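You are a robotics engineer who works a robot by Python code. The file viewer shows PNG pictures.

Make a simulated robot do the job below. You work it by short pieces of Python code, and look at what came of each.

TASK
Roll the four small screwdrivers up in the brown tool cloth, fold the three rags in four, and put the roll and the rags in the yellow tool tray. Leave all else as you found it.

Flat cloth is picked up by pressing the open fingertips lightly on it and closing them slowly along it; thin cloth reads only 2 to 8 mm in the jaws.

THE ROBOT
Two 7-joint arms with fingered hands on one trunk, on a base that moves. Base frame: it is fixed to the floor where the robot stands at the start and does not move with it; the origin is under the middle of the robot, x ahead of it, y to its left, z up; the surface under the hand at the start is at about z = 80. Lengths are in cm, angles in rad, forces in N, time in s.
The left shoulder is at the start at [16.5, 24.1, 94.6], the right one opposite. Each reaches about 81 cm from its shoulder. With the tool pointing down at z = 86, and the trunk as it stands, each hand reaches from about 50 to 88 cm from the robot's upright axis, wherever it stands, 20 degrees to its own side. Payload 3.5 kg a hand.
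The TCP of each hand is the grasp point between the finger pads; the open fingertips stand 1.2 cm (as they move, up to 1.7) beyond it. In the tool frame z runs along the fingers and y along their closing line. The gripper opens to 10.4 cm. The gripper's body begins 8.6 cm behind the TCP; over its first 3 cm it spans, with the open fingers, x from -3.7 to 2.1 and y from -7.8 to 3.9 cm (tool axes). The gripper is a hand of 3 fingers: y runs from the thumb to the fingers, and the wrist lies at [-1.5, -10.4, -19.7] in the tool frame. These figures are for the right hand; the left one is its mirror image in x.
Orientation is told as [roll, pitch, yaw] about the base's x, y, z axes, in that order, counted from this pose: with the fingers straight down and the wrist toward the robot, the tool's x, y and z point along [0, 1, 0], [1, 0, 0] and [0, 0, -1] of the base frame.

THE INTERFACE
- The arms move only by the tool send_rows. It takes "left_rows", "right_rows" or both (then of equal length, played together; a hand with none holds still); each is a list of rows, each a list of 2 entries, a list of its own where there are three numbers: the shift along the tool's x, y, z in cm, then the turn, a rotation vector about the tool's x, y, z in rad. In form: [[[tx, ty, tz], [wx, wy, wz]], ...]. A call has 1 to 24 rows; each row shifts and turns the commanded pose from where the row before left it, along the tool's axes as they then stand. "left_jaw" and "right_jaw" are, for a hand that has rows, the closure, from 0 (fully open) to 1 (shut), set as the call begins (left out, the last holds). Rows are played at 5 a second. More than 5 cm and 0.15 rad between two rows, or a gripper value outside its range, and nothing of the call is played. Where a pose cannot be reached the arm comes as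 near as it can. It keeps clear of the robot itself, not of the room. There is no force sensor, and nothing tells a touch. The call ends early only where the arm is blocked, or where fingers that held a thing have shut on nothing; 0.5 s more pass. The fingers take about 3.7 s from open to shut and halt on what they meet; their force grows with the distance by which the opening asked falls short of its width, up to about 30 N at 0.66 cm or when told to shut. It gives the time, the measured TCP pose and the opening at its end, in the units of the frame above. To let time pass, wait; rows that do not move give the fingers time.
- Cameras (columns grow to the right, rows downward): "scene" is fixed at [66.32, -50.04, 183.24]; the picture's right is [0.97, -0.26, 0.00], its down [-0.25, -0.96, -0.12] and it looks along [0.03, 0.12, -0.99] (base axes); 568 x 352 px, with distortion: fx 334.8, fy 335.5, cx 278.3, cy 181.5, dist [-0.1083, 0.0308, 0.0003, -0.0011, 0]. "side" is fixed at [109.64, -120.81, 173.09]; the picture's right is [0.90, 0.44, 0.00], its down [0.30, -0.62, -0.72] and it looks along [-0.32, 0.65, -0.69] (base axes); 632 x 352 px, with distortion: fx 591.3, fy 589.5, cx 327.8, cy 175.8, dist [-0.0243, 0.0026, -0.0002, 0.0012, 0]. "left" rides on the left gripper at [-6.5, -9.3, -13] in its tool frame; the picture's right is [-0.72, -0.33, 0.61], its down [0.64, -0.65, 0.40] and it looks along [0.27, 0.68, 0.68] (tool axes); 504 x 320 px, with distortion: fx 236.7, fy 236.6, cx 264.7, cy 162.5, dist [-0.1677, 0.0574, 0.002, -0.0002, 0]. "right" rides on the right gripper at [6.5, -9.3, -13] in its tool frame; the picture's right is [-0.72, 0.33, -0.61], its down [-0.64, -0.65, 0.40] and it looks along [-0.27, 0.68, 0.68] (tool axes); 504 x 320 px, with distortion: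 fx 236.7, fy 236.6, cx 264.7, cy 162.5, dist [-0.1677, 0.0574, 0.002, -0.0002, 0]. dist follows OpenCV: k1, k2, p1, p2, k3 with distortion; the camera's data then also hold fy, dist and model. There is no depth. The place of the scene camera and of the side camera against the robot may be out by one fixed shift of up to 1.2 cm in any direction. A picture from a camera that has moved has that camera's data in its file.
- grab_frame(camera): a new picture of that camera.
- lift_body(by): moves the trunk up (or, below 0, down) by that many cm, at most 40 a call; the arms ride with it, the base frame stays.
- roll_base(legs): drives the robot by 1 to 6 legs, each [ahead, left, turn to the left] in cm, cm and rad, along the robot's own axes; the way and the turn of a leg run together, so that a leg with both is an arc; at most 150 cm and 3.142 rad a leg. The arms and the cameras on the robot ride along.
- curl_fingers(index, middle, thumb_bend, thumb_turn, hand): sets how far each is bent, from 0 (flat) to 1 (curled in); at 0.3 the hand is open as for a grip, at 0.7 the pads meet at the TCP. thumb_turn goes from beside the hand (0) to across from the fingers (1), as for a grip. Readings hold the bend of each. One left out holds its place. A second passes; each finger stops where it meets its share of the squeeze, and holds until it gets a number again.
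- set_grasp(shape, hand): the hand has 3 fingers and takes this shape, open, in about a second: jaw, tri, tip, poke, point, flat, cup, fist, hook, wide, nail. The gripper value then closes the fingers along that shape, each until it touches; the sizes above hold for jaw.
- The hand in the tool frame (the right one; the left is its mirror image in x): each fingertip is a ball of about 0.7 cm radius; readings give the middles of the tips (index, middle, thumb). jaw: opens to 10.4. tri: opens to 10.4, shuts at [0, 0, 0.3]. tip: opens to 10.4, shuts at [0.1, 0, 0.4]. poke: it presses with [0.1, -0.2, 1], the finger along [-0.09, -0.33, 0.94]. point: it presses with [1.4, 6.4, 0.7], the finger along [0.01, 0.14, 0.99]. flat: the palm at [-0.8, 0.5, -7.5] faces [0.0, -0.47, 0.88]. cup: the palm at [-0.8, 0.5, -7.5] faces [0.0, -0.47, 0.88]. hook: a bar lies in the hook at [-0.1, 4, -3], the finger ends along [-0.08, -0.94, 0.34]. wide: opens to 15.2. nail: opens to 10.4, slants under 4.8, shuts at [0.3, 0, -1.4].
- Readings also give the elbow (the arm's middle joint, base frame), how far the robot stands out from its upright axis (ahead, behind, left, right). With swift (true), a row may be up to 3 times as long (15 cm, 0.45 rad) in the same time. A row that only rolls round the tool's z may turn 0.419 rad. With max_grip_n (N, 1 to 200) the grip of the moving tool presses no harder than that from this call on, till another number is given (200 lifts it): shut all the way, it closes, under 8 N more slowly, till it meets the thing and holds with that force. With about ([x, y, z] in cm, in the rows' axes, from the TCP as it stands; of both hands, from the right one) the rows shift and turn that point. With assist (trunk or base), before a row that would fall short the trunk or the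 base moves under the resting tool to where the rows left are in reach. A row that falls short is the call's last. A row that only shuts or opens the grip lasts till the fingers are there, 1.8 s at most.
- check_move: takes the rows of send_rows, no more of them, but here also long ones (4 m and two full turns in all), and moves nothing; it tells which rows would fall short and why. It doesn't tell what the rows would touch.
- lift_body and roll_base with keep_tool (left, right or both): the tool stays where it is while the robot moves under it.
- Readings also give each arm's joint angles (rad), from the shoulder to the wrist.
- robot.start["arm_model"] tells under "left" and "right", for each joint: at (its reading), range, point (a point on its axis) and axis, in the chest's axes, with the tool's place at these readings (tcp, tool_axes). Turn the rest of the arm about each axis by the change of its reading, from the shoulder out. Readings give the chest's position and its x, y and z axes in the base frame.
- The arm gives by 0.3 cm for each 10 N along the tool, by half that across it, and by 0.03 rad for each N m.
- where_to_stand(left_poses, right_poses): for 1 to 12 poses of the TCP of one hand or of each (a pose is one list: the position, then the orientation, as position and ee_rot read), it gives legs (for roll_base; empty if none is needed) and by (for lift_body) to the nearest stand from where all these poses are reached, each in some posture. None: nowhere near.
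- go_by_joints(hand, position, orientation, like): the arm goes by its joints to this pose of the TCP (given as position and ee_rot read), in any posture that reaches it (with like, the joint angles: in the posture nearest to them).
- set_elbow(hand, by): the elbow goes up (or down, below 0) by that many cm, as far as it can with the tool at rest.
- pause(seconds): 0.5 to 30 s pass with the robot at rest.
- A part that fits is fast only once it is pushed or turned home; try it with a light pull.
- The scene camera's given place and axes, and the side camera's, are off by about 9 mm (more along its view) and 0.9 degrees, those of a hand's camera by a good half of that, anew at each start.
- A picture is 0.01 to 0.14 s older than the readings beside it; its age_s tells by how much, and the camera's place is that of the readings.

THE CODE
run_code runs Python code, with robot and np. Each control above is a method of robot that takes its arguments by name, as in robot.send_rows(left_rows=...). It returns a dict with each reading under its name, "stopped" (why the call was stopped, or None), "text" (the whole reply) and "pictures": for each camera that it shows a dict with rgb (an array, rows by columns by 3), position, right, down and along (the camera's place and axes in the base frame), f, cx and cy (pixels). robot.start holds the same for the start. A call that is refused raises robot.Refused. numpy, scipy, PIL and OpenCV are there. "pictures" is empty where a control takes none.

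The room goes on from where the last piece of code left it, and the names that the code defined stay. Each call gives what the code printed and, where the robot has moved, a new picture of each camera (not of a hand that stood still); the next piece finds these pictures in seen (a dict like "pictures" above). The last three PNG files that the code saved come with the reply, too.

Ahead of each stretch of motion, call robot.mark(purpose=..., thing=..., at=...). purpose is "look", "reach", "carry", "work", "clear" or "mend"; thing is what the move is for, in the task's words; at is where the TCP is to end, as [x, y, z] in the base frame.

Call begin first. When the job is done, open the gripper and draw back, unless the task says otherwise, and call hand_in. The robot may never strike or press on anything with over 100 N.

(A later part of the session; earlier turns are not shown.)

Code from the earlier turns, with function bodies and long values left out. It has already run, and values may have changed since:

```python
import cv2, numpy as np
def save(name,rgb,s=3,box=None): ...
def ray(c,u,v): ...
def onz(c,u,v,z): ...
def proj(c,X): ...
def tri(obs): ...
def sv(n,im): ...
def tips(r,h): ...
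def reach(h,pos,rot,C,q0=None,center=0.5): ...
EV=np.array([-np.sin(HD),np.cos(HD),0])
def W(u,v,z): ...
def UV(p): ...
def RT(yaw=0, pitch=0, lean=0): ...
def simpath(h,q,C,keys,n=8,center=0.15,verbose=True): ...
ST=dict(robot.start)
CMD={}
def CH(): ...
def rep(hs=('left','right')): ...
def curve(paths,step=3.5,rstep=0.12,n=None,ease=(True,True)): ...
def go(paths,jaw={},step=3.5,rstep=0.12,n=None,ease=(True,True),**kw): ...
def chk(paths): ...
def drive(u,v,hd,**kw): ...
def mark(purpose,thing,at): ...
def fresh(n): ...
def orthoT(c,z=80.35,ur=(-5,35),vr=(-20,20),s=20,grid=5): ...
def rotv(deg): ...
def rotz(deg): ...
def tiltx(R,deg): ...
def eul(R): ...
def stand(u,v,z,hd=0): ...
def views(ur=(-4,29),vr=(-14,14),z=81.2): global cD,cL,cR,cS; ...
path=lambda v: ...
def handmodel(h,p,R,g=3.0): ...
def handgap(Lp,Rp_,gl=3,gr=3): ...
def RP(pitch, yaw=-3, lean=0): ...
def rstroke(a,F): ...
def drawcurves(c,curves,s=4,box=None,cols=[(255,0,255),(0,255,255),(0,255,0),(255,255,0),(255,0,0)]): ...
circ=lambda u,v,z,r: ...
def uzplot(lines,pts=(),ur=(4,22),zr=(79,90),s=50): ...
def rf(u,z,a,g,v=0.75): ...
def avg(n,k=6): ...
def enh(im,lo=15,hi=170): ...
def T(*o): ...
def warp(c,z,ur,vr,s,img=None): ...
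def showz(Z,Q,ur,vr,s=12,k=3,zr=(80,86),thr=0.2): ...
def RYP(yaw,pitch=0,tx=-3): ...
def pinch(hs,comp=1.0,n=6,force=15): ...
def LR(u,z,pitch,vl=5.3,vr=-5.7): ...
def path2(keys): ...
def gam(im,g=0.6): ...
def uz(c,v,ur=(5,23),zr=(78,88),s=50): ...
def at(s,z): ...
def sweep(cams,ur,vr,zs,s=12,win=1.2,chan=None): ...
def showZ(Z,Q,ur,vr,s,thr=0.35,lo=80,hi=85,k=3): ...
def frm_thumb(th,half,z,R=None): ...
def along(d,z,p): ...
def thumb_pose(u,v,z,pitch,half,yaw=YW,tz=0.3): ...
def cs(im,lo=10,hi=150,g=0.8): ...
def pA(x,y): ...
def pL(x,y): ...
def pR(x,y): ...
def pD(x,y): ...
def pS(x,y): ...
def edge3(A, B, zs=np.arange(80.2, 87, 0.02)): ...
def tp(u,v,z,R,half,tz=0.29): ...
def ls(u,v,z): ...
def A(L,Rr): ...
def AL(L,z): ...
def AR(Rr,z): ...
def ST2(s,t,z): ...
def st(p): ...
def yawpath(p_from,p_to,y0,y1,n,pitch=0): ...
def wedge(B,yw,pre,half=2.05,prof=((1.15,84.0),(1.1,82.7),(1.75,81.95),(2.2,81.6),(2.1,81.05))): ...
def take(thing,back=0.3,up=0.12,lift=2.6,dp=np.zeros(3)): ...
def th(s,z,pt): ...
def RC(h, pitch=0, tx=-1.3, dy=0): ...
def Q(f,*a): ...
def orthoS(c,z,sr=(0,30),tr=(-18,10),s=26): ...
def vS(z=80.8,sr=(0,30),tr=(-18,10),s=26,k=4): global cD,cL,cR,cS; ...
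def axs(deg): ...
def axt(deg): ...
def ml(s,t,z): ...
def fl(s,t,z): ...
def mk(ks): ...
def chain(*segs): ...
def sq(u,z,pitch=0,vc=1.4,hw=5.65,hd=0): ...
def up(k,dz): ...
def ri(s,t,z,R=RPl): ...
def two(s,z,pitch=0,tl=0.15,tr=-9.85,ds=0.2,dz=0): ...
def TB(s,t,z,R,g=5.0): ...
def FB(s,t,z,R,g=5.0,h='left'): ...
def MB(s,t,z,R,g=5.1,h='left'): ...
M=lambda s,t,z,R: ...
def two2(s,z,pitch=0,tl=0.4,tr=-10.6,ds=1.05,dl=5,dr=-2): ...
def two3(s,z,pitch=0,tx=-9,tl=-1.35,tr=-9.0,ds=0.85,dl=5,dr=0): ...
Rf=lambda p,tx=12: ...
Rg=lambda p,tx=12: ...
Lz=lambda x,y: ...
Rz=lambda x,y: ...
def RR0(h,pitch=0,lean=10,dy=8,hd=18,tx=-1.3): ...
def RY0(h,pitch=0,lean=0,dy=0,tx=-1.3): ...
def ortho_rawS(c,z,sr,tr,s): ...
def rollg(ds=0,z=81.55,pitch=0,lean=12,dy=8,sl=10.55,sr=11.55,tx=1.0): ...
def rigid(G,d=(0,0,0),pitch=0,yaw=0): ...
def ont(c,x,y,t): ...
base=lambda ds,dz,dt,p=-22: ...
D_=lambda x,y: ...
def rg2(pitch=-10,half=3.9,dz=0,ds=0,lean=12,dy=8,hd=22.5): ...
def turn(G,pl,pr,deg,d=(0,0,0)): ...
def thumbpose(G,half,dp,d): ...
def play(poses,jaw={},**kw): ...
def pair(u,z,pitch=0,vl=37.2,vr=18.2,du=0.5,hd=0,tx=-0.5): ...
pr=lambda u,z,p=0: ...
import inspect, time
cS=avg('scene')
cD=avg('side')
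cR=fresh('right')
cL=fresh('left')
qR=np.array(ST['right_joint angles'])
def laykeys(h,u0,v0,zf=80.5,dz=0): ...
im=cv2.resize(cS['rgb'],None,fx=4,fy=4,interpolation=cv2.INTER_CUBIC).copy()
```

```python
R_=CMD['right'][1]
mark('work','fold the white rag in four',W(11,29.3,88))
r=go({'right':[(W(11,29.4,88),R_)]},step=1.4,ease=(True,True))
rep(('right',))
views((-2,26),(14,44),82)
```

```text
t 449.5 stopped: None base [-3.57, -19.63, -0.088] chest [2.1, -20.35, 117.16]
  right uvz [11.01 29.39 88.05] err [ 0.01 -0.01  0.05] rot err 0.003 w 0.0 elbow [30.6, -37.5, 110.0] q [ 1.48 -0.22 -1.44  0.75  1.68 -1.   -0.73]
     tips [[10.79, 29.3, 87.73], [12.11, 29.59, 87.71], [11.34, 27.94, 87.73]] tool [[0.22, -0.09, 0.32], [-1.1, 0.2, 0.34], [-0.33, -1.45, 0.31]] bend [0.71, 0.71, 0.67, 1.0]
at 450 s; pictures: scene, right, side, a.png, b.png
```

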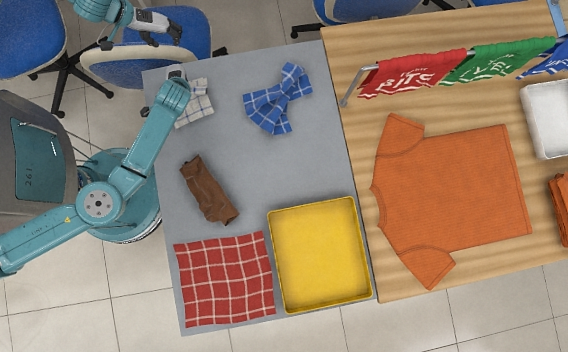

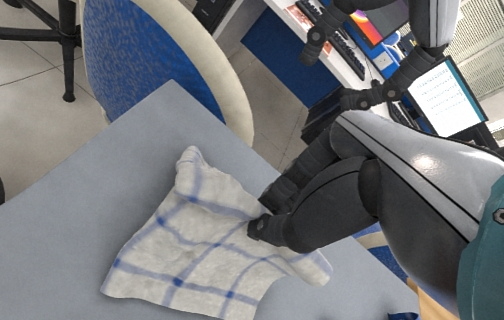

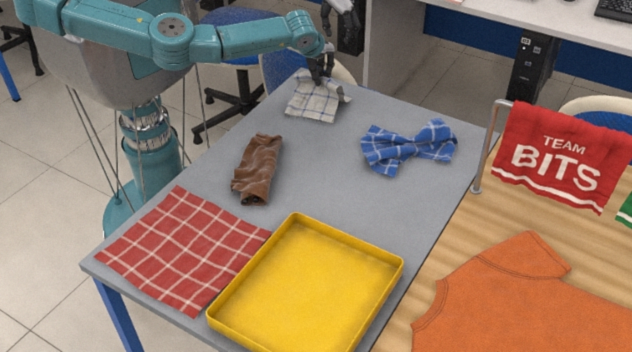

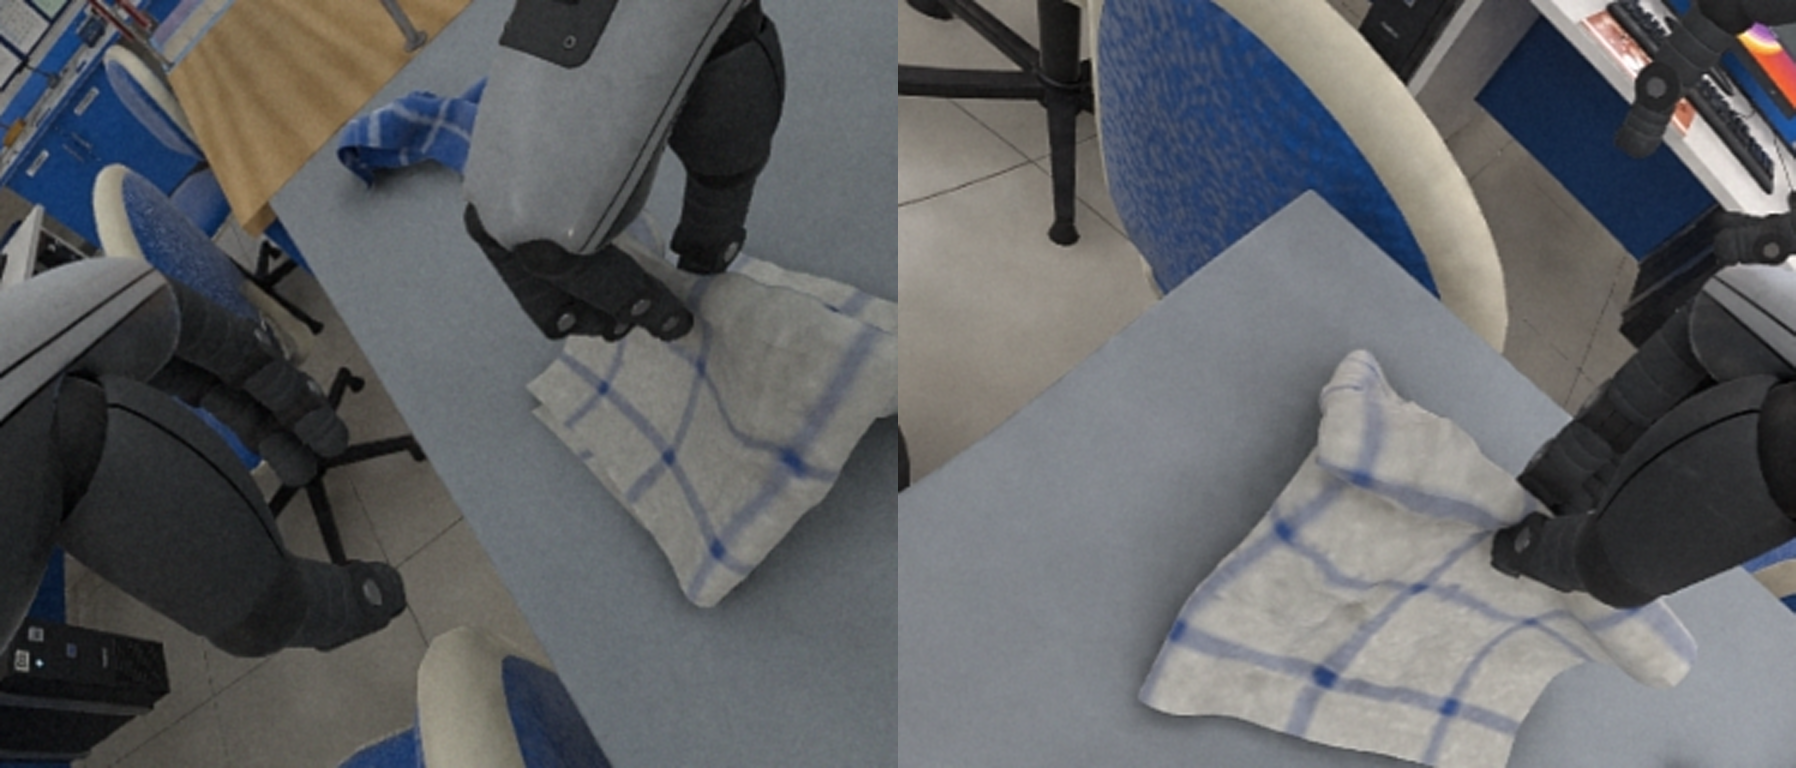

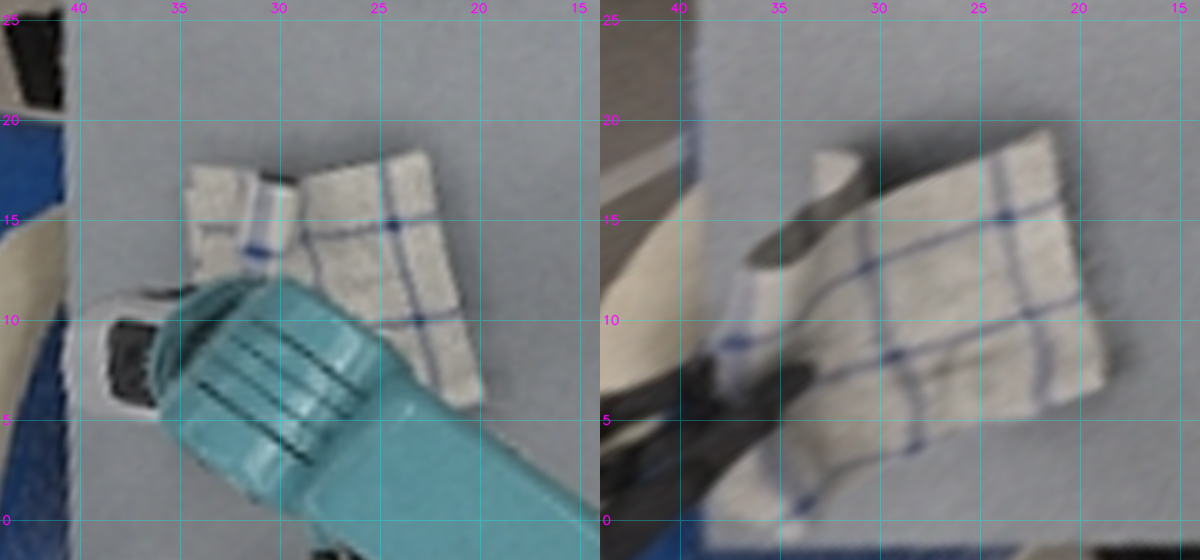

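```python
R_=CMD['right'][1]
mark('carry','folded white rag to the yellow tray',W(53.5,-18,97.8))
P=curve({'right':[(W(11,29.2,93.5),R_),(W(14,22,97.5),RYP(65,-2,-0.5)),(W(25,3,98.2),RYP(25,-8,-0.5)),(W(38.5,-18,98),RY0('right',-12,tx=-0.5))]},step=3.6,rstep=0.11)
print(len(P['right']))
r=chk(P)
if 'every row' in r['text']:
    r=play(P);rep(('right',))
    cD=fresh('side');cR=fresh('right');cL=fresh('left')
    save('a.png',cD['rgb'],3,(200,40,520,330));sv('b.png',np.hstack([cv2.resize(cL['rgb'],None,fx=1.8,fy=1.8),cv2.resize(cR['rgb'],None,fx=1.8,fy=1.8)]))
```

```text
21
every row is in reach
right fingertips at the last pose, as now bent (base frame): [[73.0, -56.7, 97.8], [73.1, -58.0, 97.8], [71.6, -57.1, 97.4]]
t 454.0 stopped: None base [-3.57, -19.62, -0.088] chest [2.14, -20.32, 117.08]
  right uvz [ 38.37 -17.91  98.03] err [-0.12  0.11  0.03] rot err 0.005 w 0.0 elbow [30.5, -54.6, 115.5] q [ 1.68  0.35 -1.47  0.46  1.35 -0.71  0.16]
     tips [[38.35, -17.69, 97.7], [38.64, -19.01, 97.75], [37.02, -18.24, 97.42]] tool [[0.22, -0.09, 0.32], [-1.1, 0.2, 0.34], [-0.33, -1.45, 0.31]] bend [0.71, 0.71, 0.67, 1.0]
at 454 s; pictures: scene, right, side, a.png, b.png
```

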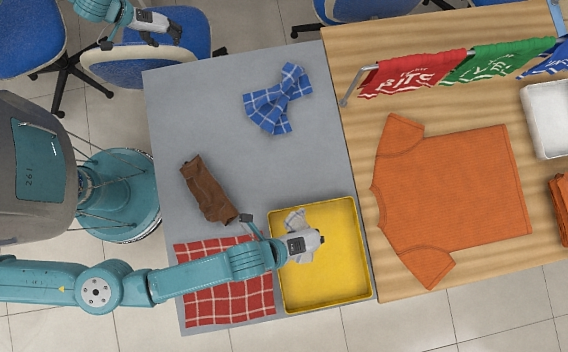

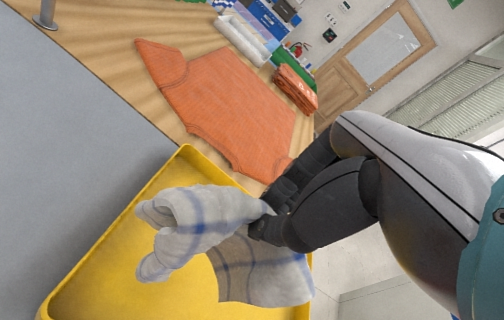

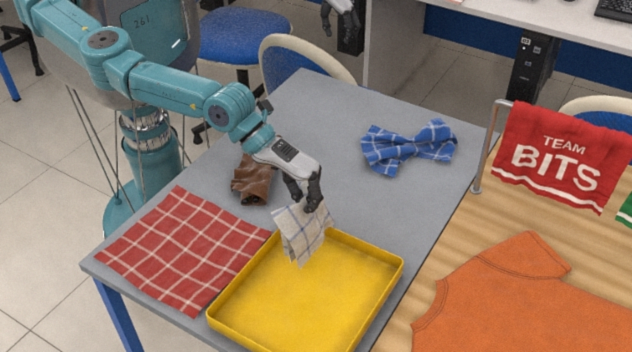

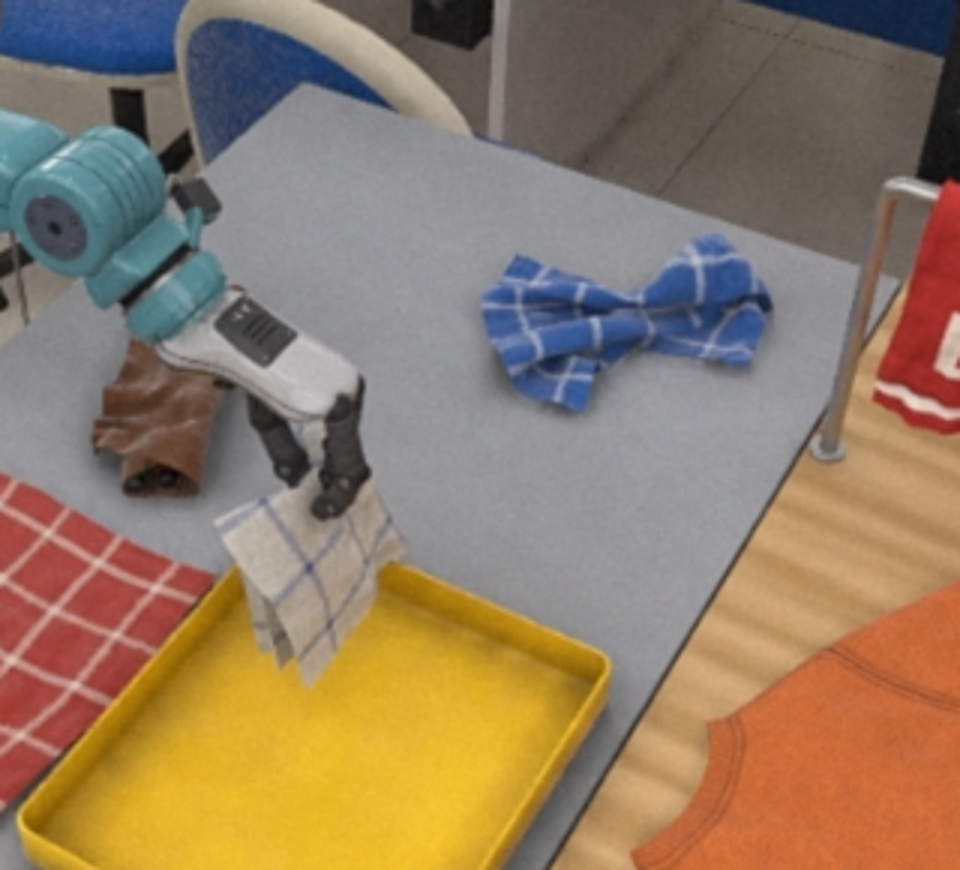

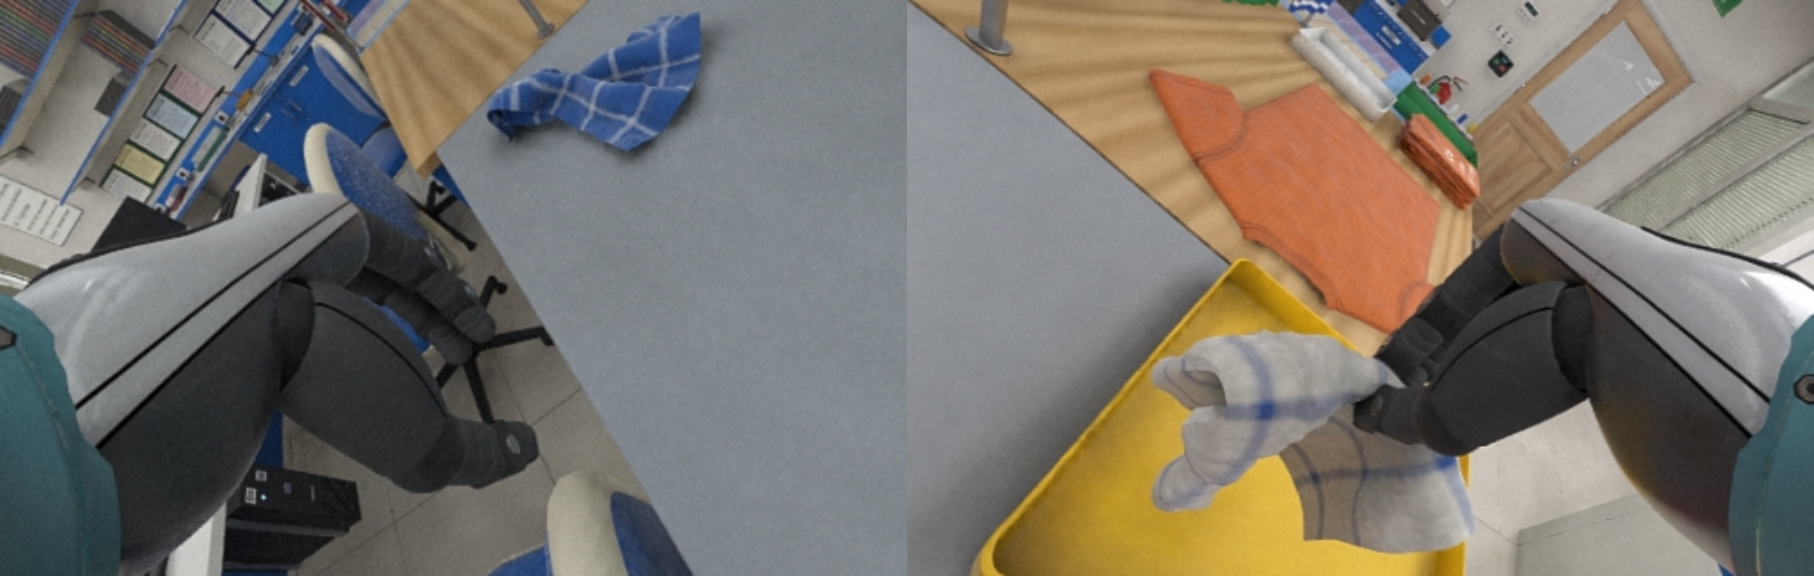

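```python
mark('carry','folded white rag to the yellow tray',W(52.4,-18,98))
r=drive(-27,12,0);rep()
cS=avg('scene',4);cD=avg('side',4);cR=fresh('right');cL=fresh('left')
save('a.png',cD['rgb'],6,(280,180,440,330));save('b.png',cS['rgb'],8,(270,180,400,300));save('c.png',cR['rgb'],4,(80,130,360,320))
```

```text
t 456.1 stopped: None base [10.88, -21.17, -0.095] chest [16.04, -21.88, 117.08]
  left uvz [23.18 41.06 94.03] err [0. 0. 0.] rot err 0.000 w 4.0 elbow [35.5, 28.0, 114.3] q [ 1.51  1.23 -1.44  2.15  0.91 -1.17  1.04]
     tips [[25.86, 40.42, 93.63], [25.99, 42.14, 93.67], [20.4, 41.11, 93.72]] tool [[-0.62, 2.67, 0.45], [1.1, 2.79, 0.42], [0.03, -2.79, 0.25]] bend [0.55, 0.55, 0.55, 1.0]
  right uvz [ 52.3  -18.53  98.03] err [0. 0. 0.] rot err 0.000 w 0.0 elbow [44.3, -56.2, 115.5] q [ 1.67  0.35 -1.46  0.45  1.35 -0.7   0.15]
     tips [[52.29, -18.3, 97.7], [52.57, -19.63, 97.74], [50.96, -18.85, 97.41]] tool [[0.22, -0.09, 0.32], [-1.1, 0.2, 0.34], [-0.33, -1.45, 0.31]] bend [0.71, 0.71, 0.67, 1.0]
at 457 s; pictures: scene, right, left, side, a.png, b.png, c.png
```

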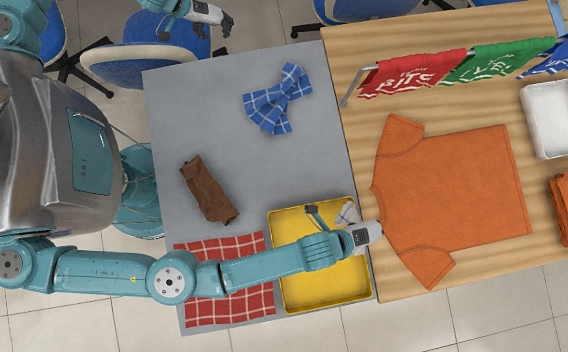

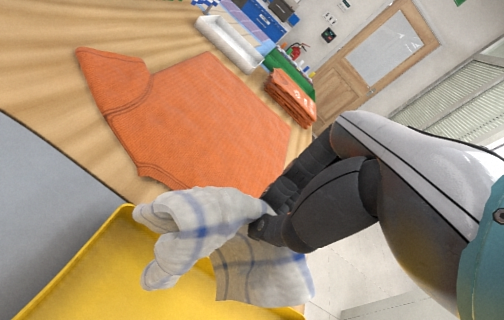

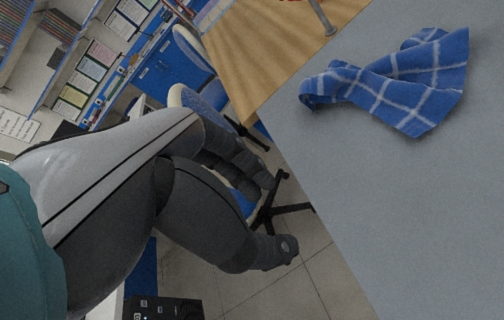

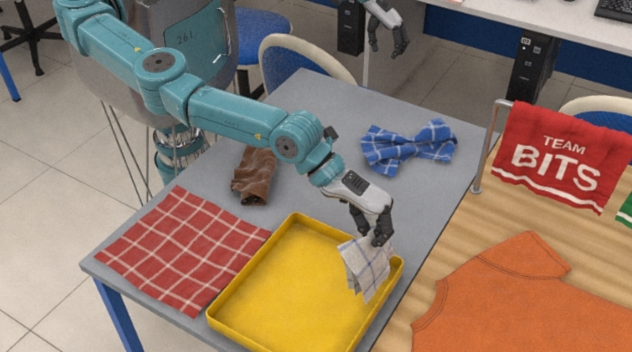

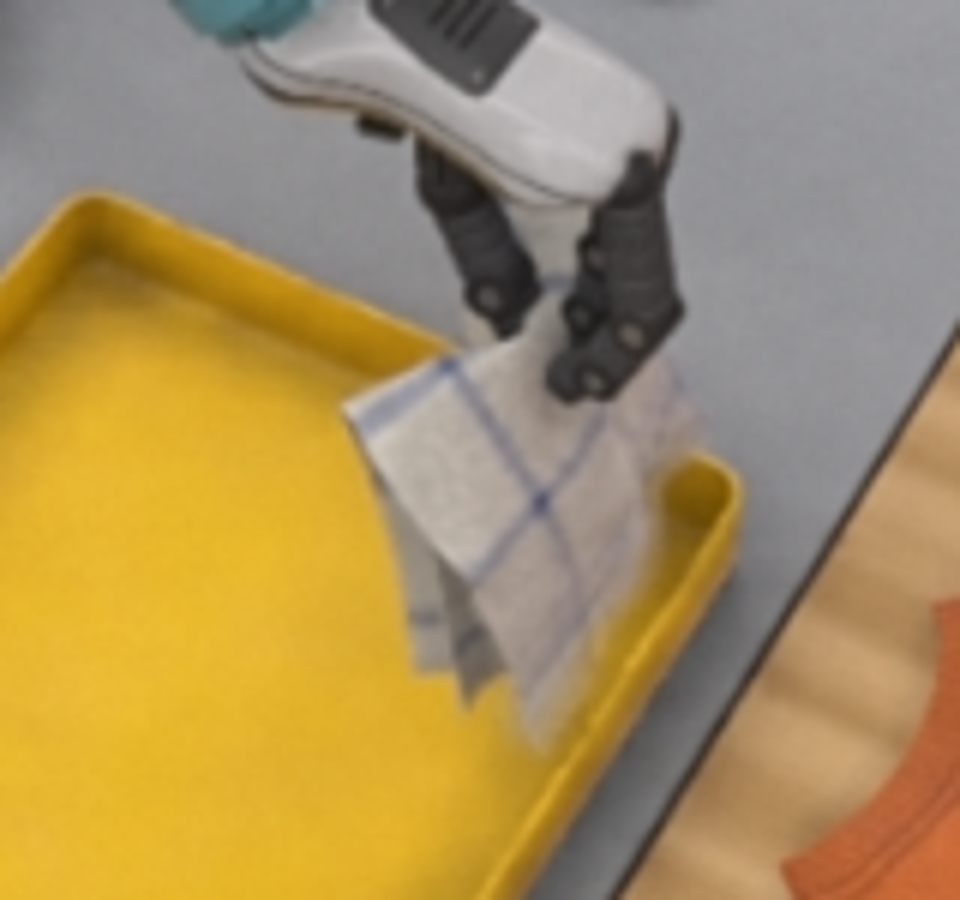

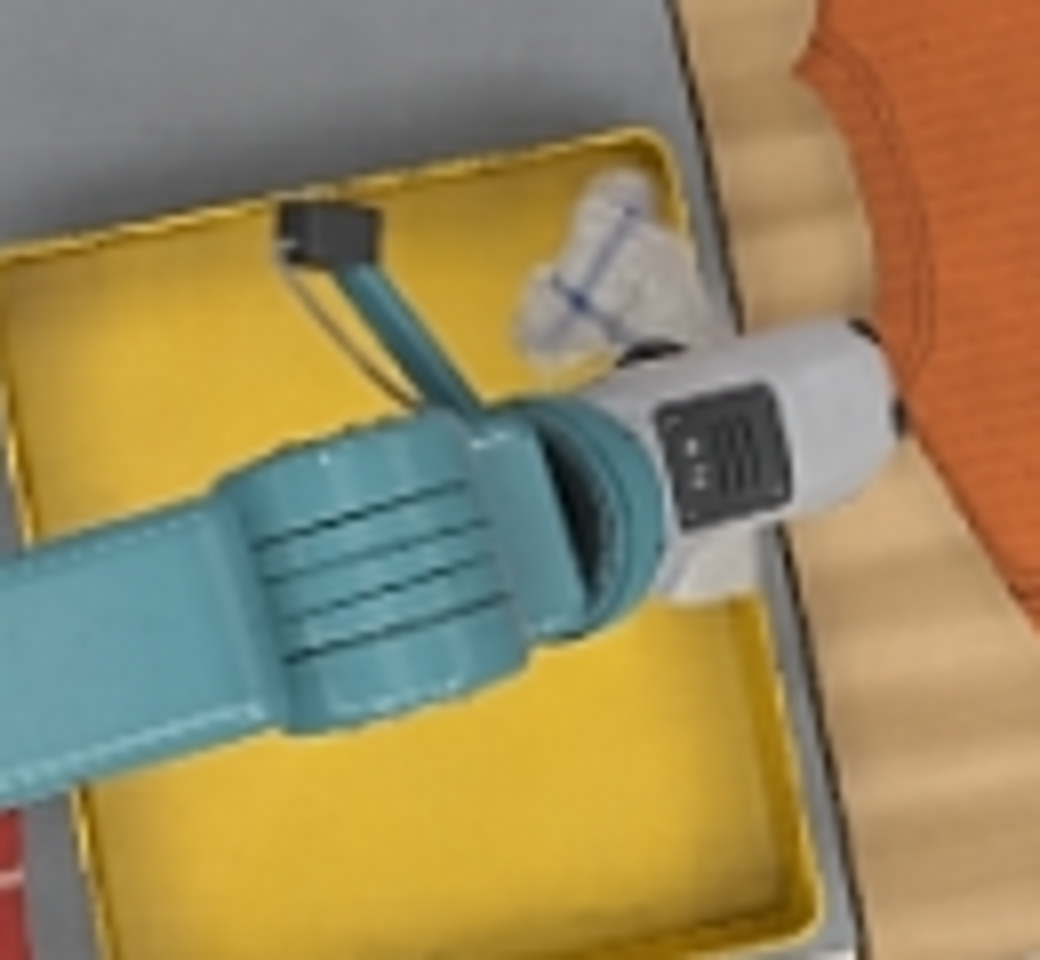

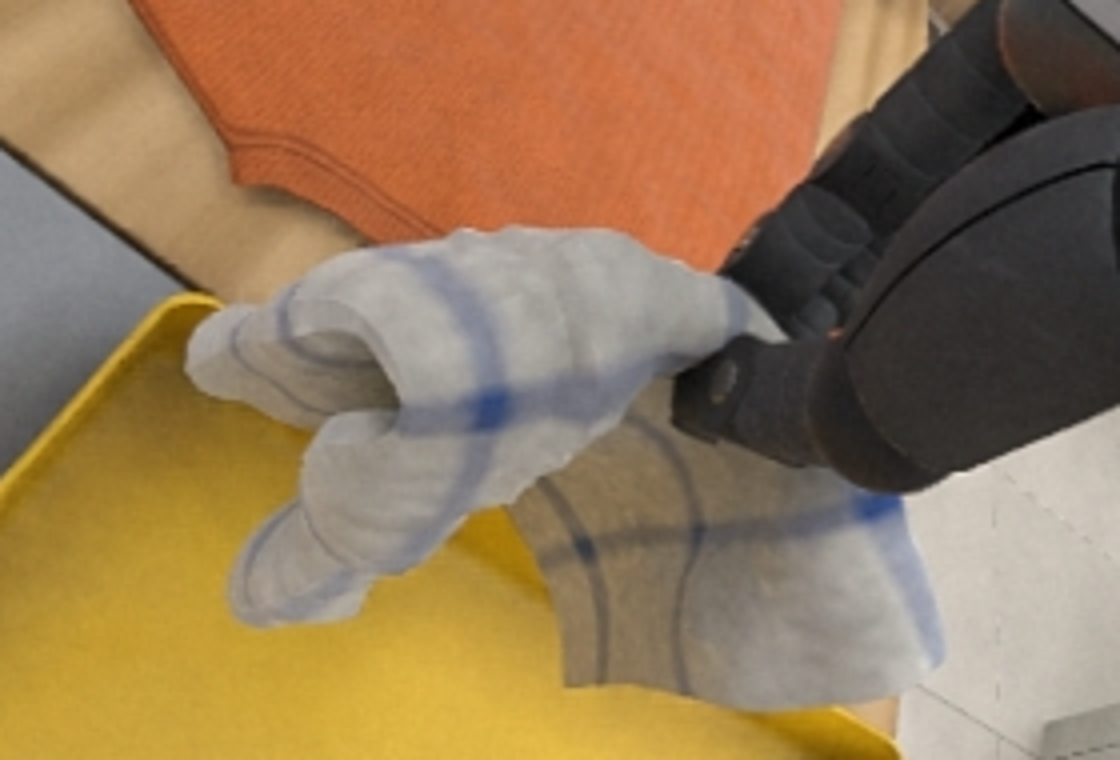

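```python
time.sleep(1.5)
cS=avg('scene',4);cD=avg('side',4);cR=fresh('right');cL=fresh('left')
save('a.png',cD['rgb'],8,(310,210,420,320));save('b.png',cS['rgb'],10,(310,185,400,275));save('c.png',cR['rgb'],4,(80,130,360,320))
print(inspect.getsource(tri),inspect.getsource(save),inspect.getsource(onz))
```

```text
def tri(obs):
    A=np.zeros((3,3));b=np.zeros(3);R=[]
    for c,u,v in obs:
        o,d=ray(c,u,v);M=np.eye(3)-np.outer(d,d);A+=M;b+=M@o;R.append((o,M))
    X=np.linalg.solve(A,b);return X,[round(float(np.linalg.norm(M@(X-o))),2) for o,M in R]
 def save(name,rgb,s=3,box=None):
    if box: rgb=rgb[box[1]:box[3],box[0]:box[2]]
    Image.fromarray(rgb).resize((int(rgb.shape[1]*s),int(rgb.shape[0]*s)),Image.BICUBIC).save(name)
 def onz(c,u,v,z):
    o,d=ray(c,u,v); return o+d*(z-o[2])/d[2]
at 458 s; pictures: a.png, b.png, c.png
```

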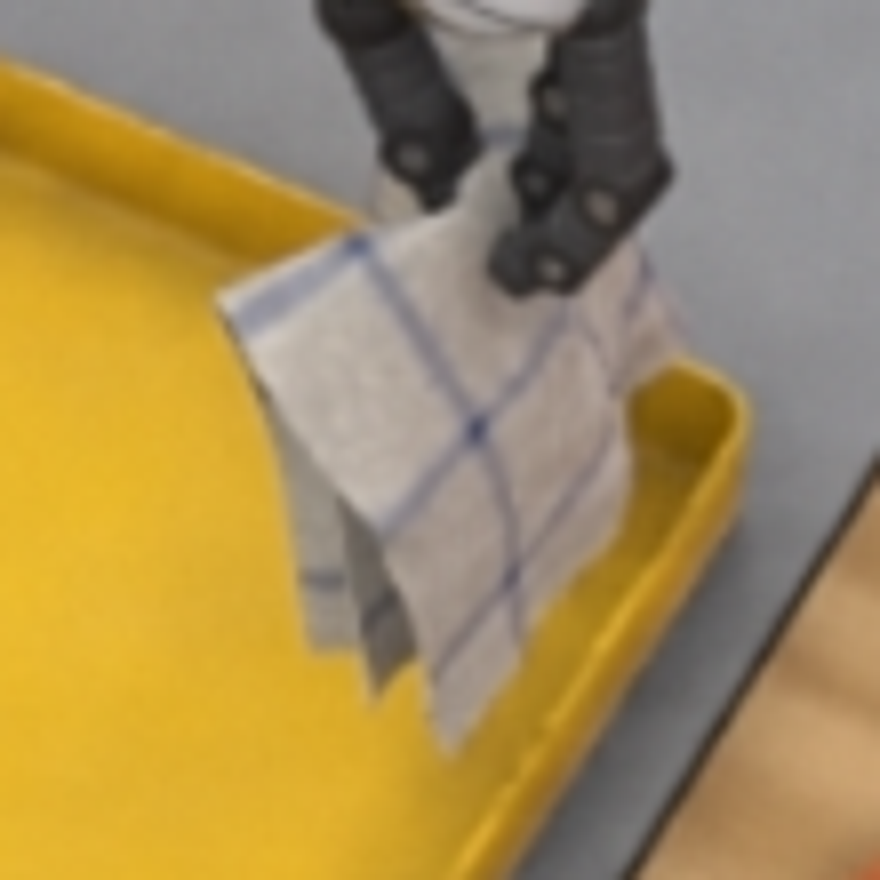

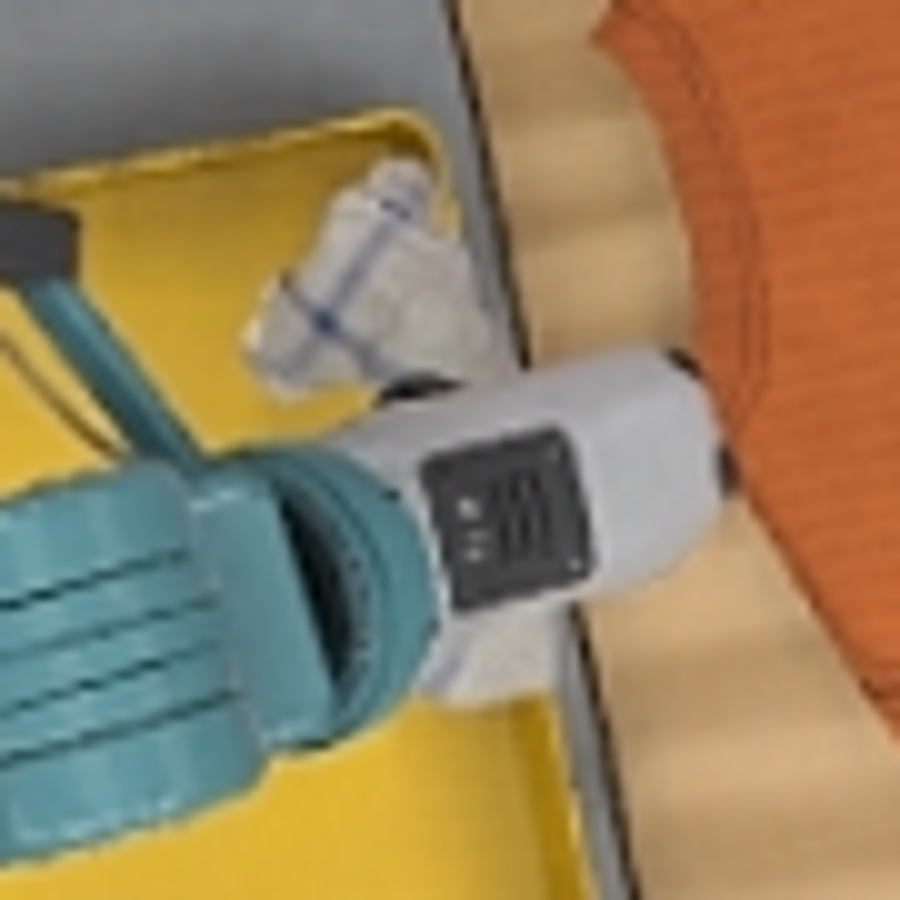

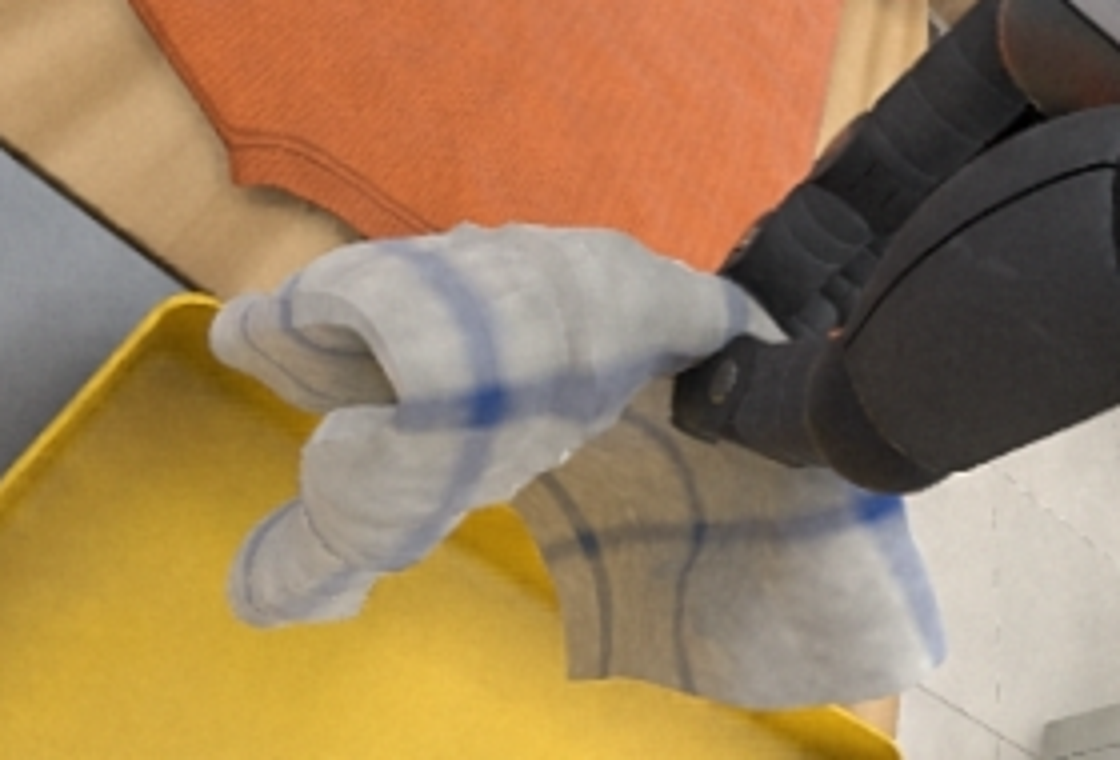

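```python
for nm,ob in (('rear R',[(cR,222,299.5),(cD,349,291)]),('rear L',[(cR,140,282.5),(cS,335.5,220)]),('front L',[(cR,133.7,215),(cS,350,201.5)]),('top R',[(cR,315,295),(cD,337.5,247)]),('topL',[(cR,178,232),(cS,342,207)])):
    X,e=tri(ob);print(nm,UV(X),e)
for v in (-21,-23,-25):
    o,d=ray(cD,366,304);t=(v-UV(o)[1])/(d@EV);print(UV(o+t*d))
```

```text
rear R [ 50.37 -23.57  86.71] [0.11, 0.11]
rear L [ 48.62 -15.98  84.06] [0.01, 0.01]
front L [ 53.72 -11.5   84.64] [0.04, 0.04]
top R [ 48.36 -24.16  98.42] [0.0, 0.0]
topL [ 48.28 -13.38  96.51] [0.9, 0.9]
[ 52.8  -21.    81.28]
[ 53.76 -23.    84.53]
[ 54.72 -25.    87.78]
at 458 s; pictures: none, as the robot has not moved
```

```python
RR=lambda p:RY0('right',p,tx=-0.5)
P=curve({'right':[(W(55.5,-19.3,99.2),RR(-24)),(W(59.2,-19.6,98.6),RR(-34)),(W(59.4,-19.6,95.6),RR(-35))]},step=2.2,rstep=0.08)
r=chk(P)
q=np.array(ST['right_joint angles'])
simpath('right',q,CH(),[('a',W(55.5,-19.3,99.2),RR(-24)),('b',W(59.2,-19.6,98.6),RR(-34)),('c',W(59.4,-19.6,95.6),RR(-35))]);
sv('a.png',orthoT(cS,80.3,(40,75),(-45,0),s=20))
```

```text
right hand would fall short: row 5, 6 (row 5: the arm is stretched; short by 1.8 cm and 0.087 rad; the last pose is in reach with the trunk moved by -15.0 cm; with assist the robot looks for a place from which the rows are in reach)
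right fingertips at the last pose, as now bent (base frame): [[93.9, -60.2, 95.4], [93.9, -61.5, 95.5], [92.7, -60.6, 94.6]]
   right a err 0.00 mg 0.33 [ 1.59  0.31 -1.16  0.37  1.12 -0.5   0.06] elbow [  9.91 -19.01 113.77]
   right b err 2.42 mg 0.08 [ 1.56  0.21 -1.5   0.14  1.84 -0.18 -0.34] elbow [ 10.22 -15.84 112.03]
   right c err 2.56 mg 0.11 [ 1.51  0.2  -1.46  0.14  1.81 -0.1  -0.34] elbow [  9.99 -15.59 110.6 ]
at 458 s; pictures: scene, side, a.png
```

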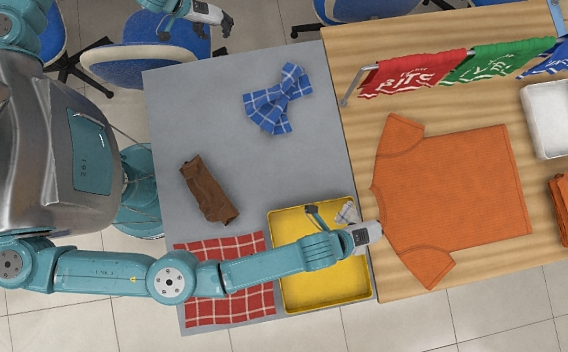

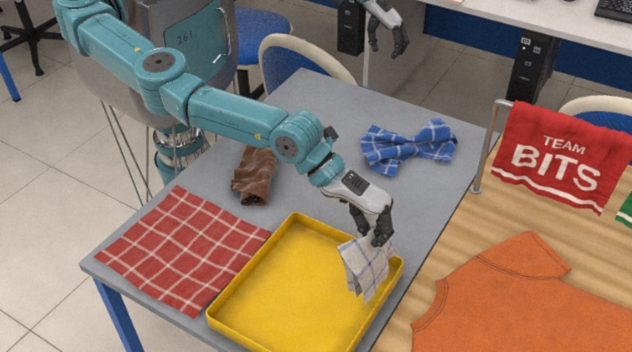

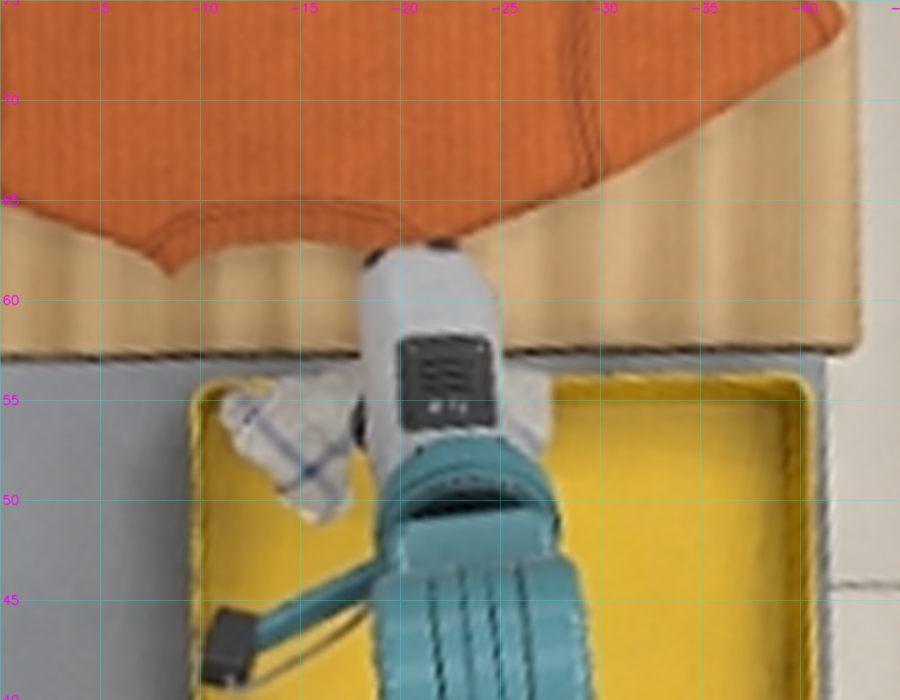

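```python
mark('carry','folded white rag to the yellow tray',W(56.2,-19.5,98.8))
P=curve({'right':[(W(54.5,-19.0,99.0),RR(-23)),(W(56.2,-19.5,98.8),RR(-34))]},step=2.0,rstep=0.06)
r=chk(P)
if 'every row' in r['text']:
    r=play(P);rep(('right',))
    time.sleep(2)
    cS=avg('scene',4);cD=avg('side',4);cR=fresh('right')
    save('a.png',cD['rgb'],8,(320,210,430,320));save('b.png',cS['rgb'],10,(320,185,410,275));save('c.png',cR['rgb'],4,(80,130,360,320))
```

```text
every row is in reach
right fingertips at the last pose, as now bent (base frame): [[90.7, -59.8, 98.5], [90.7, -61.1, 98.7], [89.5, -60.2, 97.8]]
t 460.2 stopped: None base [10.92, -21.17, -0.095] chest [16.12, -21.88, 117.08]
  right uvz [ 56.24 -19.51  98.77] err [ 0.04 -0.02 -0.03] rot err 0.003 w 0.0 elbow [42.9, -58.8, 112.4] q [ 1.57  0.44 -1.48  0.61  0.85 -0.27  0.65]
     tips [[56.35, -19.29, 98.45], [56.6, -20.61, 98.6], [55.22, -19.84, 97.7]] tool [[0.22, -0.09, 0.32], [-1.1, 0.2, 0.34], [-0.33, -1.45, 0.31]] bend [0.71, 0.71, 0.67, 1.0]
at 460 s; pictures: scene, right, side, a.png, b.png, c.png
```

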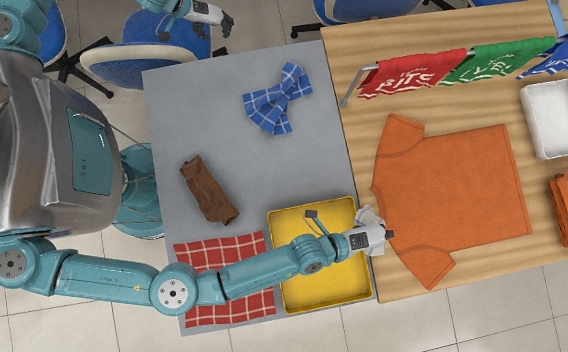

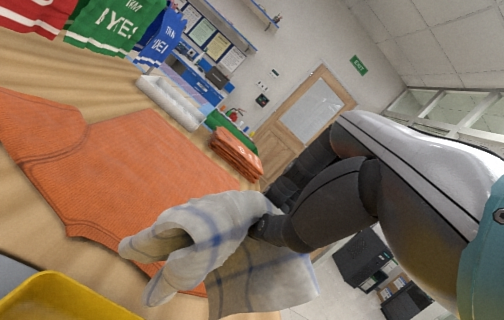

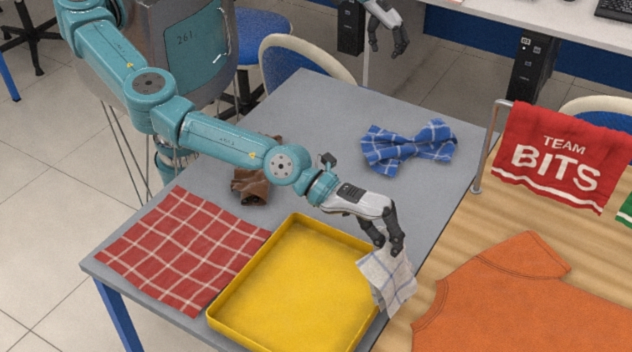

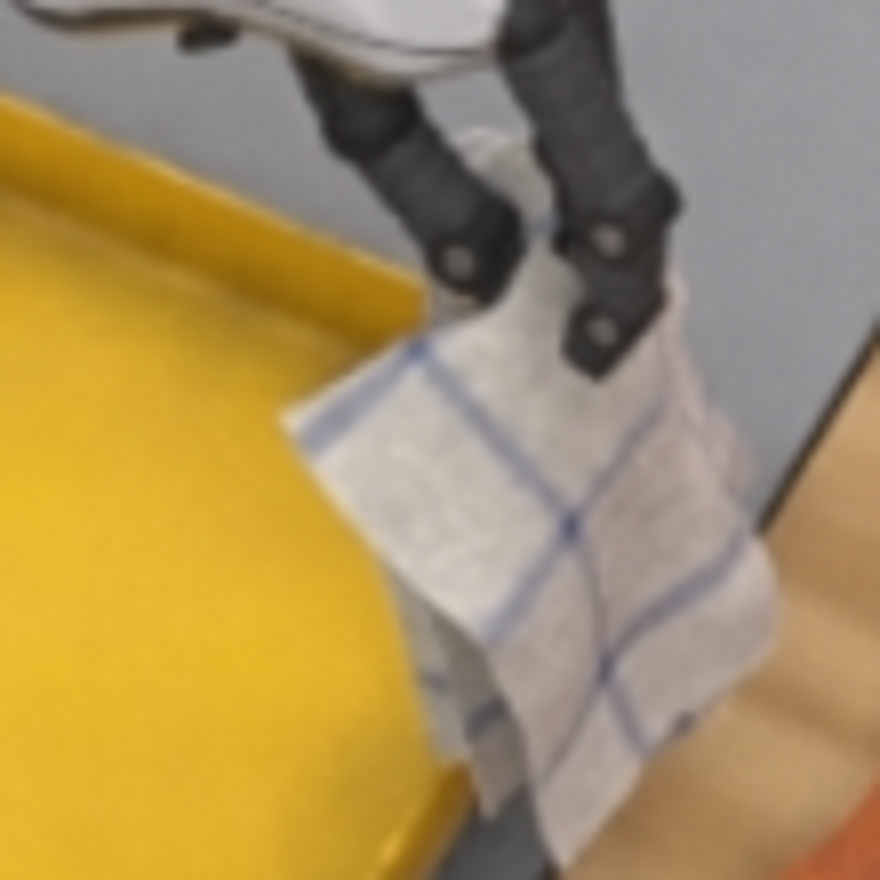

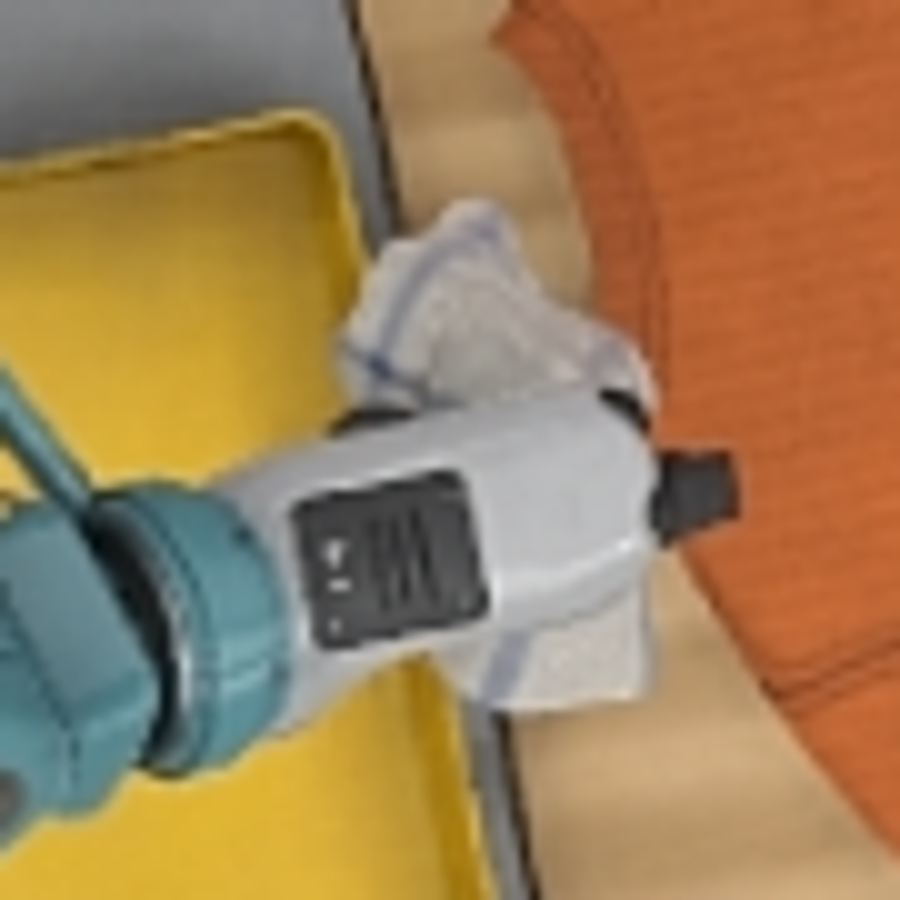

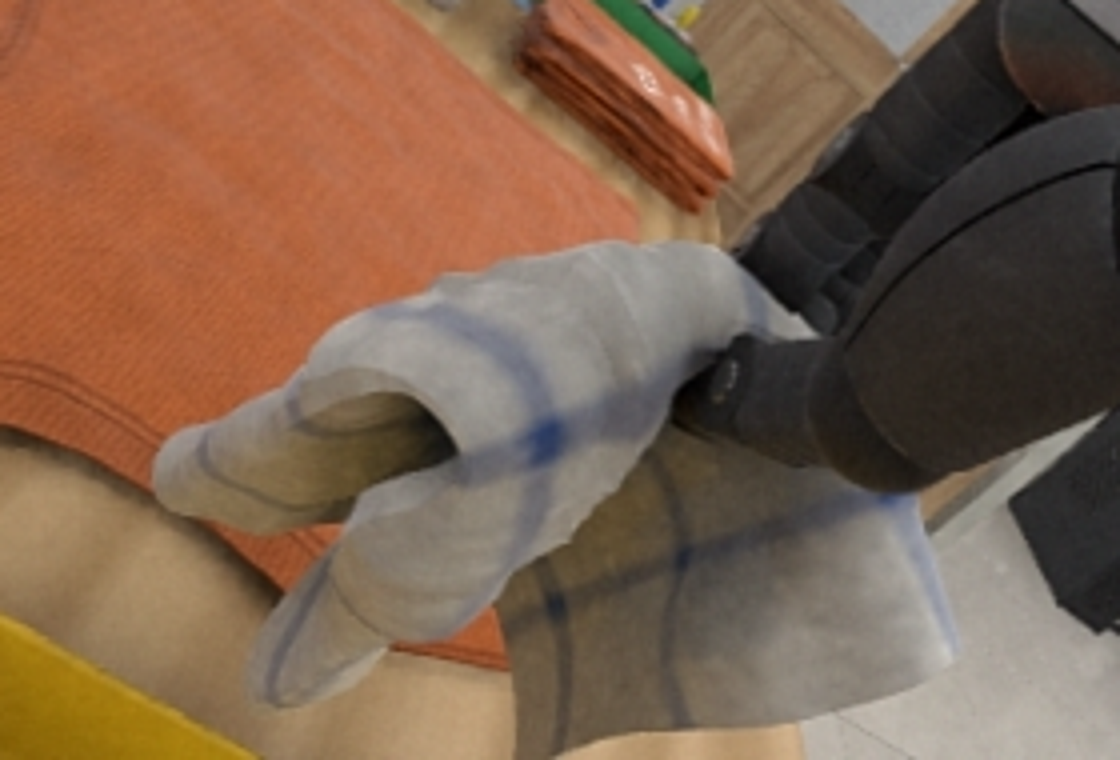

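```python
for nm,ob in (('rear R',[(cR,210,322),(cD,375,305.6)]),('rear L',[(cR,146,305),(cS,354.4,219.5)]),('front L',[(cR,119,249),(cS,368,205.3)]),('front R',[(cS,385,254),(cD,390.5,319.5)])):
    X,e=tri(ob);print(nm,UV(X),e)
for z in (84,85,86): print(UV(onz(cR,146,305,z)))
```

```text
rear R [ 55.93 -23.97  86.91] [0.05, 0.05]
rear L [ 52.86 -16.89  88.91] [0.31, 0.31]
front L [ 58.36 -13.5   86.02] [0.03, 0.03]
front R [ 59.86 -27.08  89.7 ] [0.51, 0.51]
[ 56.49 -18.61  84.  ]
[ 55.72 -18.32  85.  ]
[ 54.95 -18.02  86.  ]
at 460 s; pictures: none, as the robot has not moved
```

```python
mark('carry','folded white rag into the yellow tray',W(41.2,-18.4,82.95))
seq=[(56.0,-19.2,96.2,-34),(53.6,-18.8,93.4,-34),(50,-18.5,90.6,-34),(46.4,-18.4,87.8,-34),(43.3,-18.4,85.0,-34),(41.2,-18.4,82.95,-34)]
P=curve({'right':[(W(u,v,z),RR(p)) for u,v,z,p in seq]},step=1.5,rstep=0.06)
r=chk(P)
if 'every row' in r['text']:
    r=play(P);rep(('right',))
    cS=avg('scene',4);cD=avg('side',4);cR=fresh('right')
    save('a.png',cD['rgb'],6,(260,200,420,340));sv('b.png',orthoT(cS,81,(26,58),(-44,-6),s=25));save('c.png',cR['rgb'],3,(0,0,400,320))
```

```text
every row is in reach
right fingertips at the last pose, as now bent (base frame): [[75.8, -57.4, 82.7], [75.9, -58.7, 82.8], [74.6, -57.8, 81.9]]
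t 464.1 stopped: None base [10.92, -21.17, -0.095] chest [16.12, -21.88, 117.06]
  right uvz [ 41.2  -18.47  82.97] err [-0.   -0.07  0.02] rot err 0.003 w 0.0 elbow [30.0, -66.3, 99.3] q [ 0.83  0.75 -0.95  1.42 -0.22 -0.53  1.31]
     tips [[41.31, -18.25, 82.65], [41.56, -19.57, 82.8], [40.18, -18.8, 81.9]] tool [[0.22, -0.09, 0.32], [-1.1, 0.2, 0.34], [-0.33, -1.45, 0.31]] bend [0.71, 0.71, 0.67, 1.0]
at 464 s; pictures: scene, right, side, a.png, b.png, c.png
```

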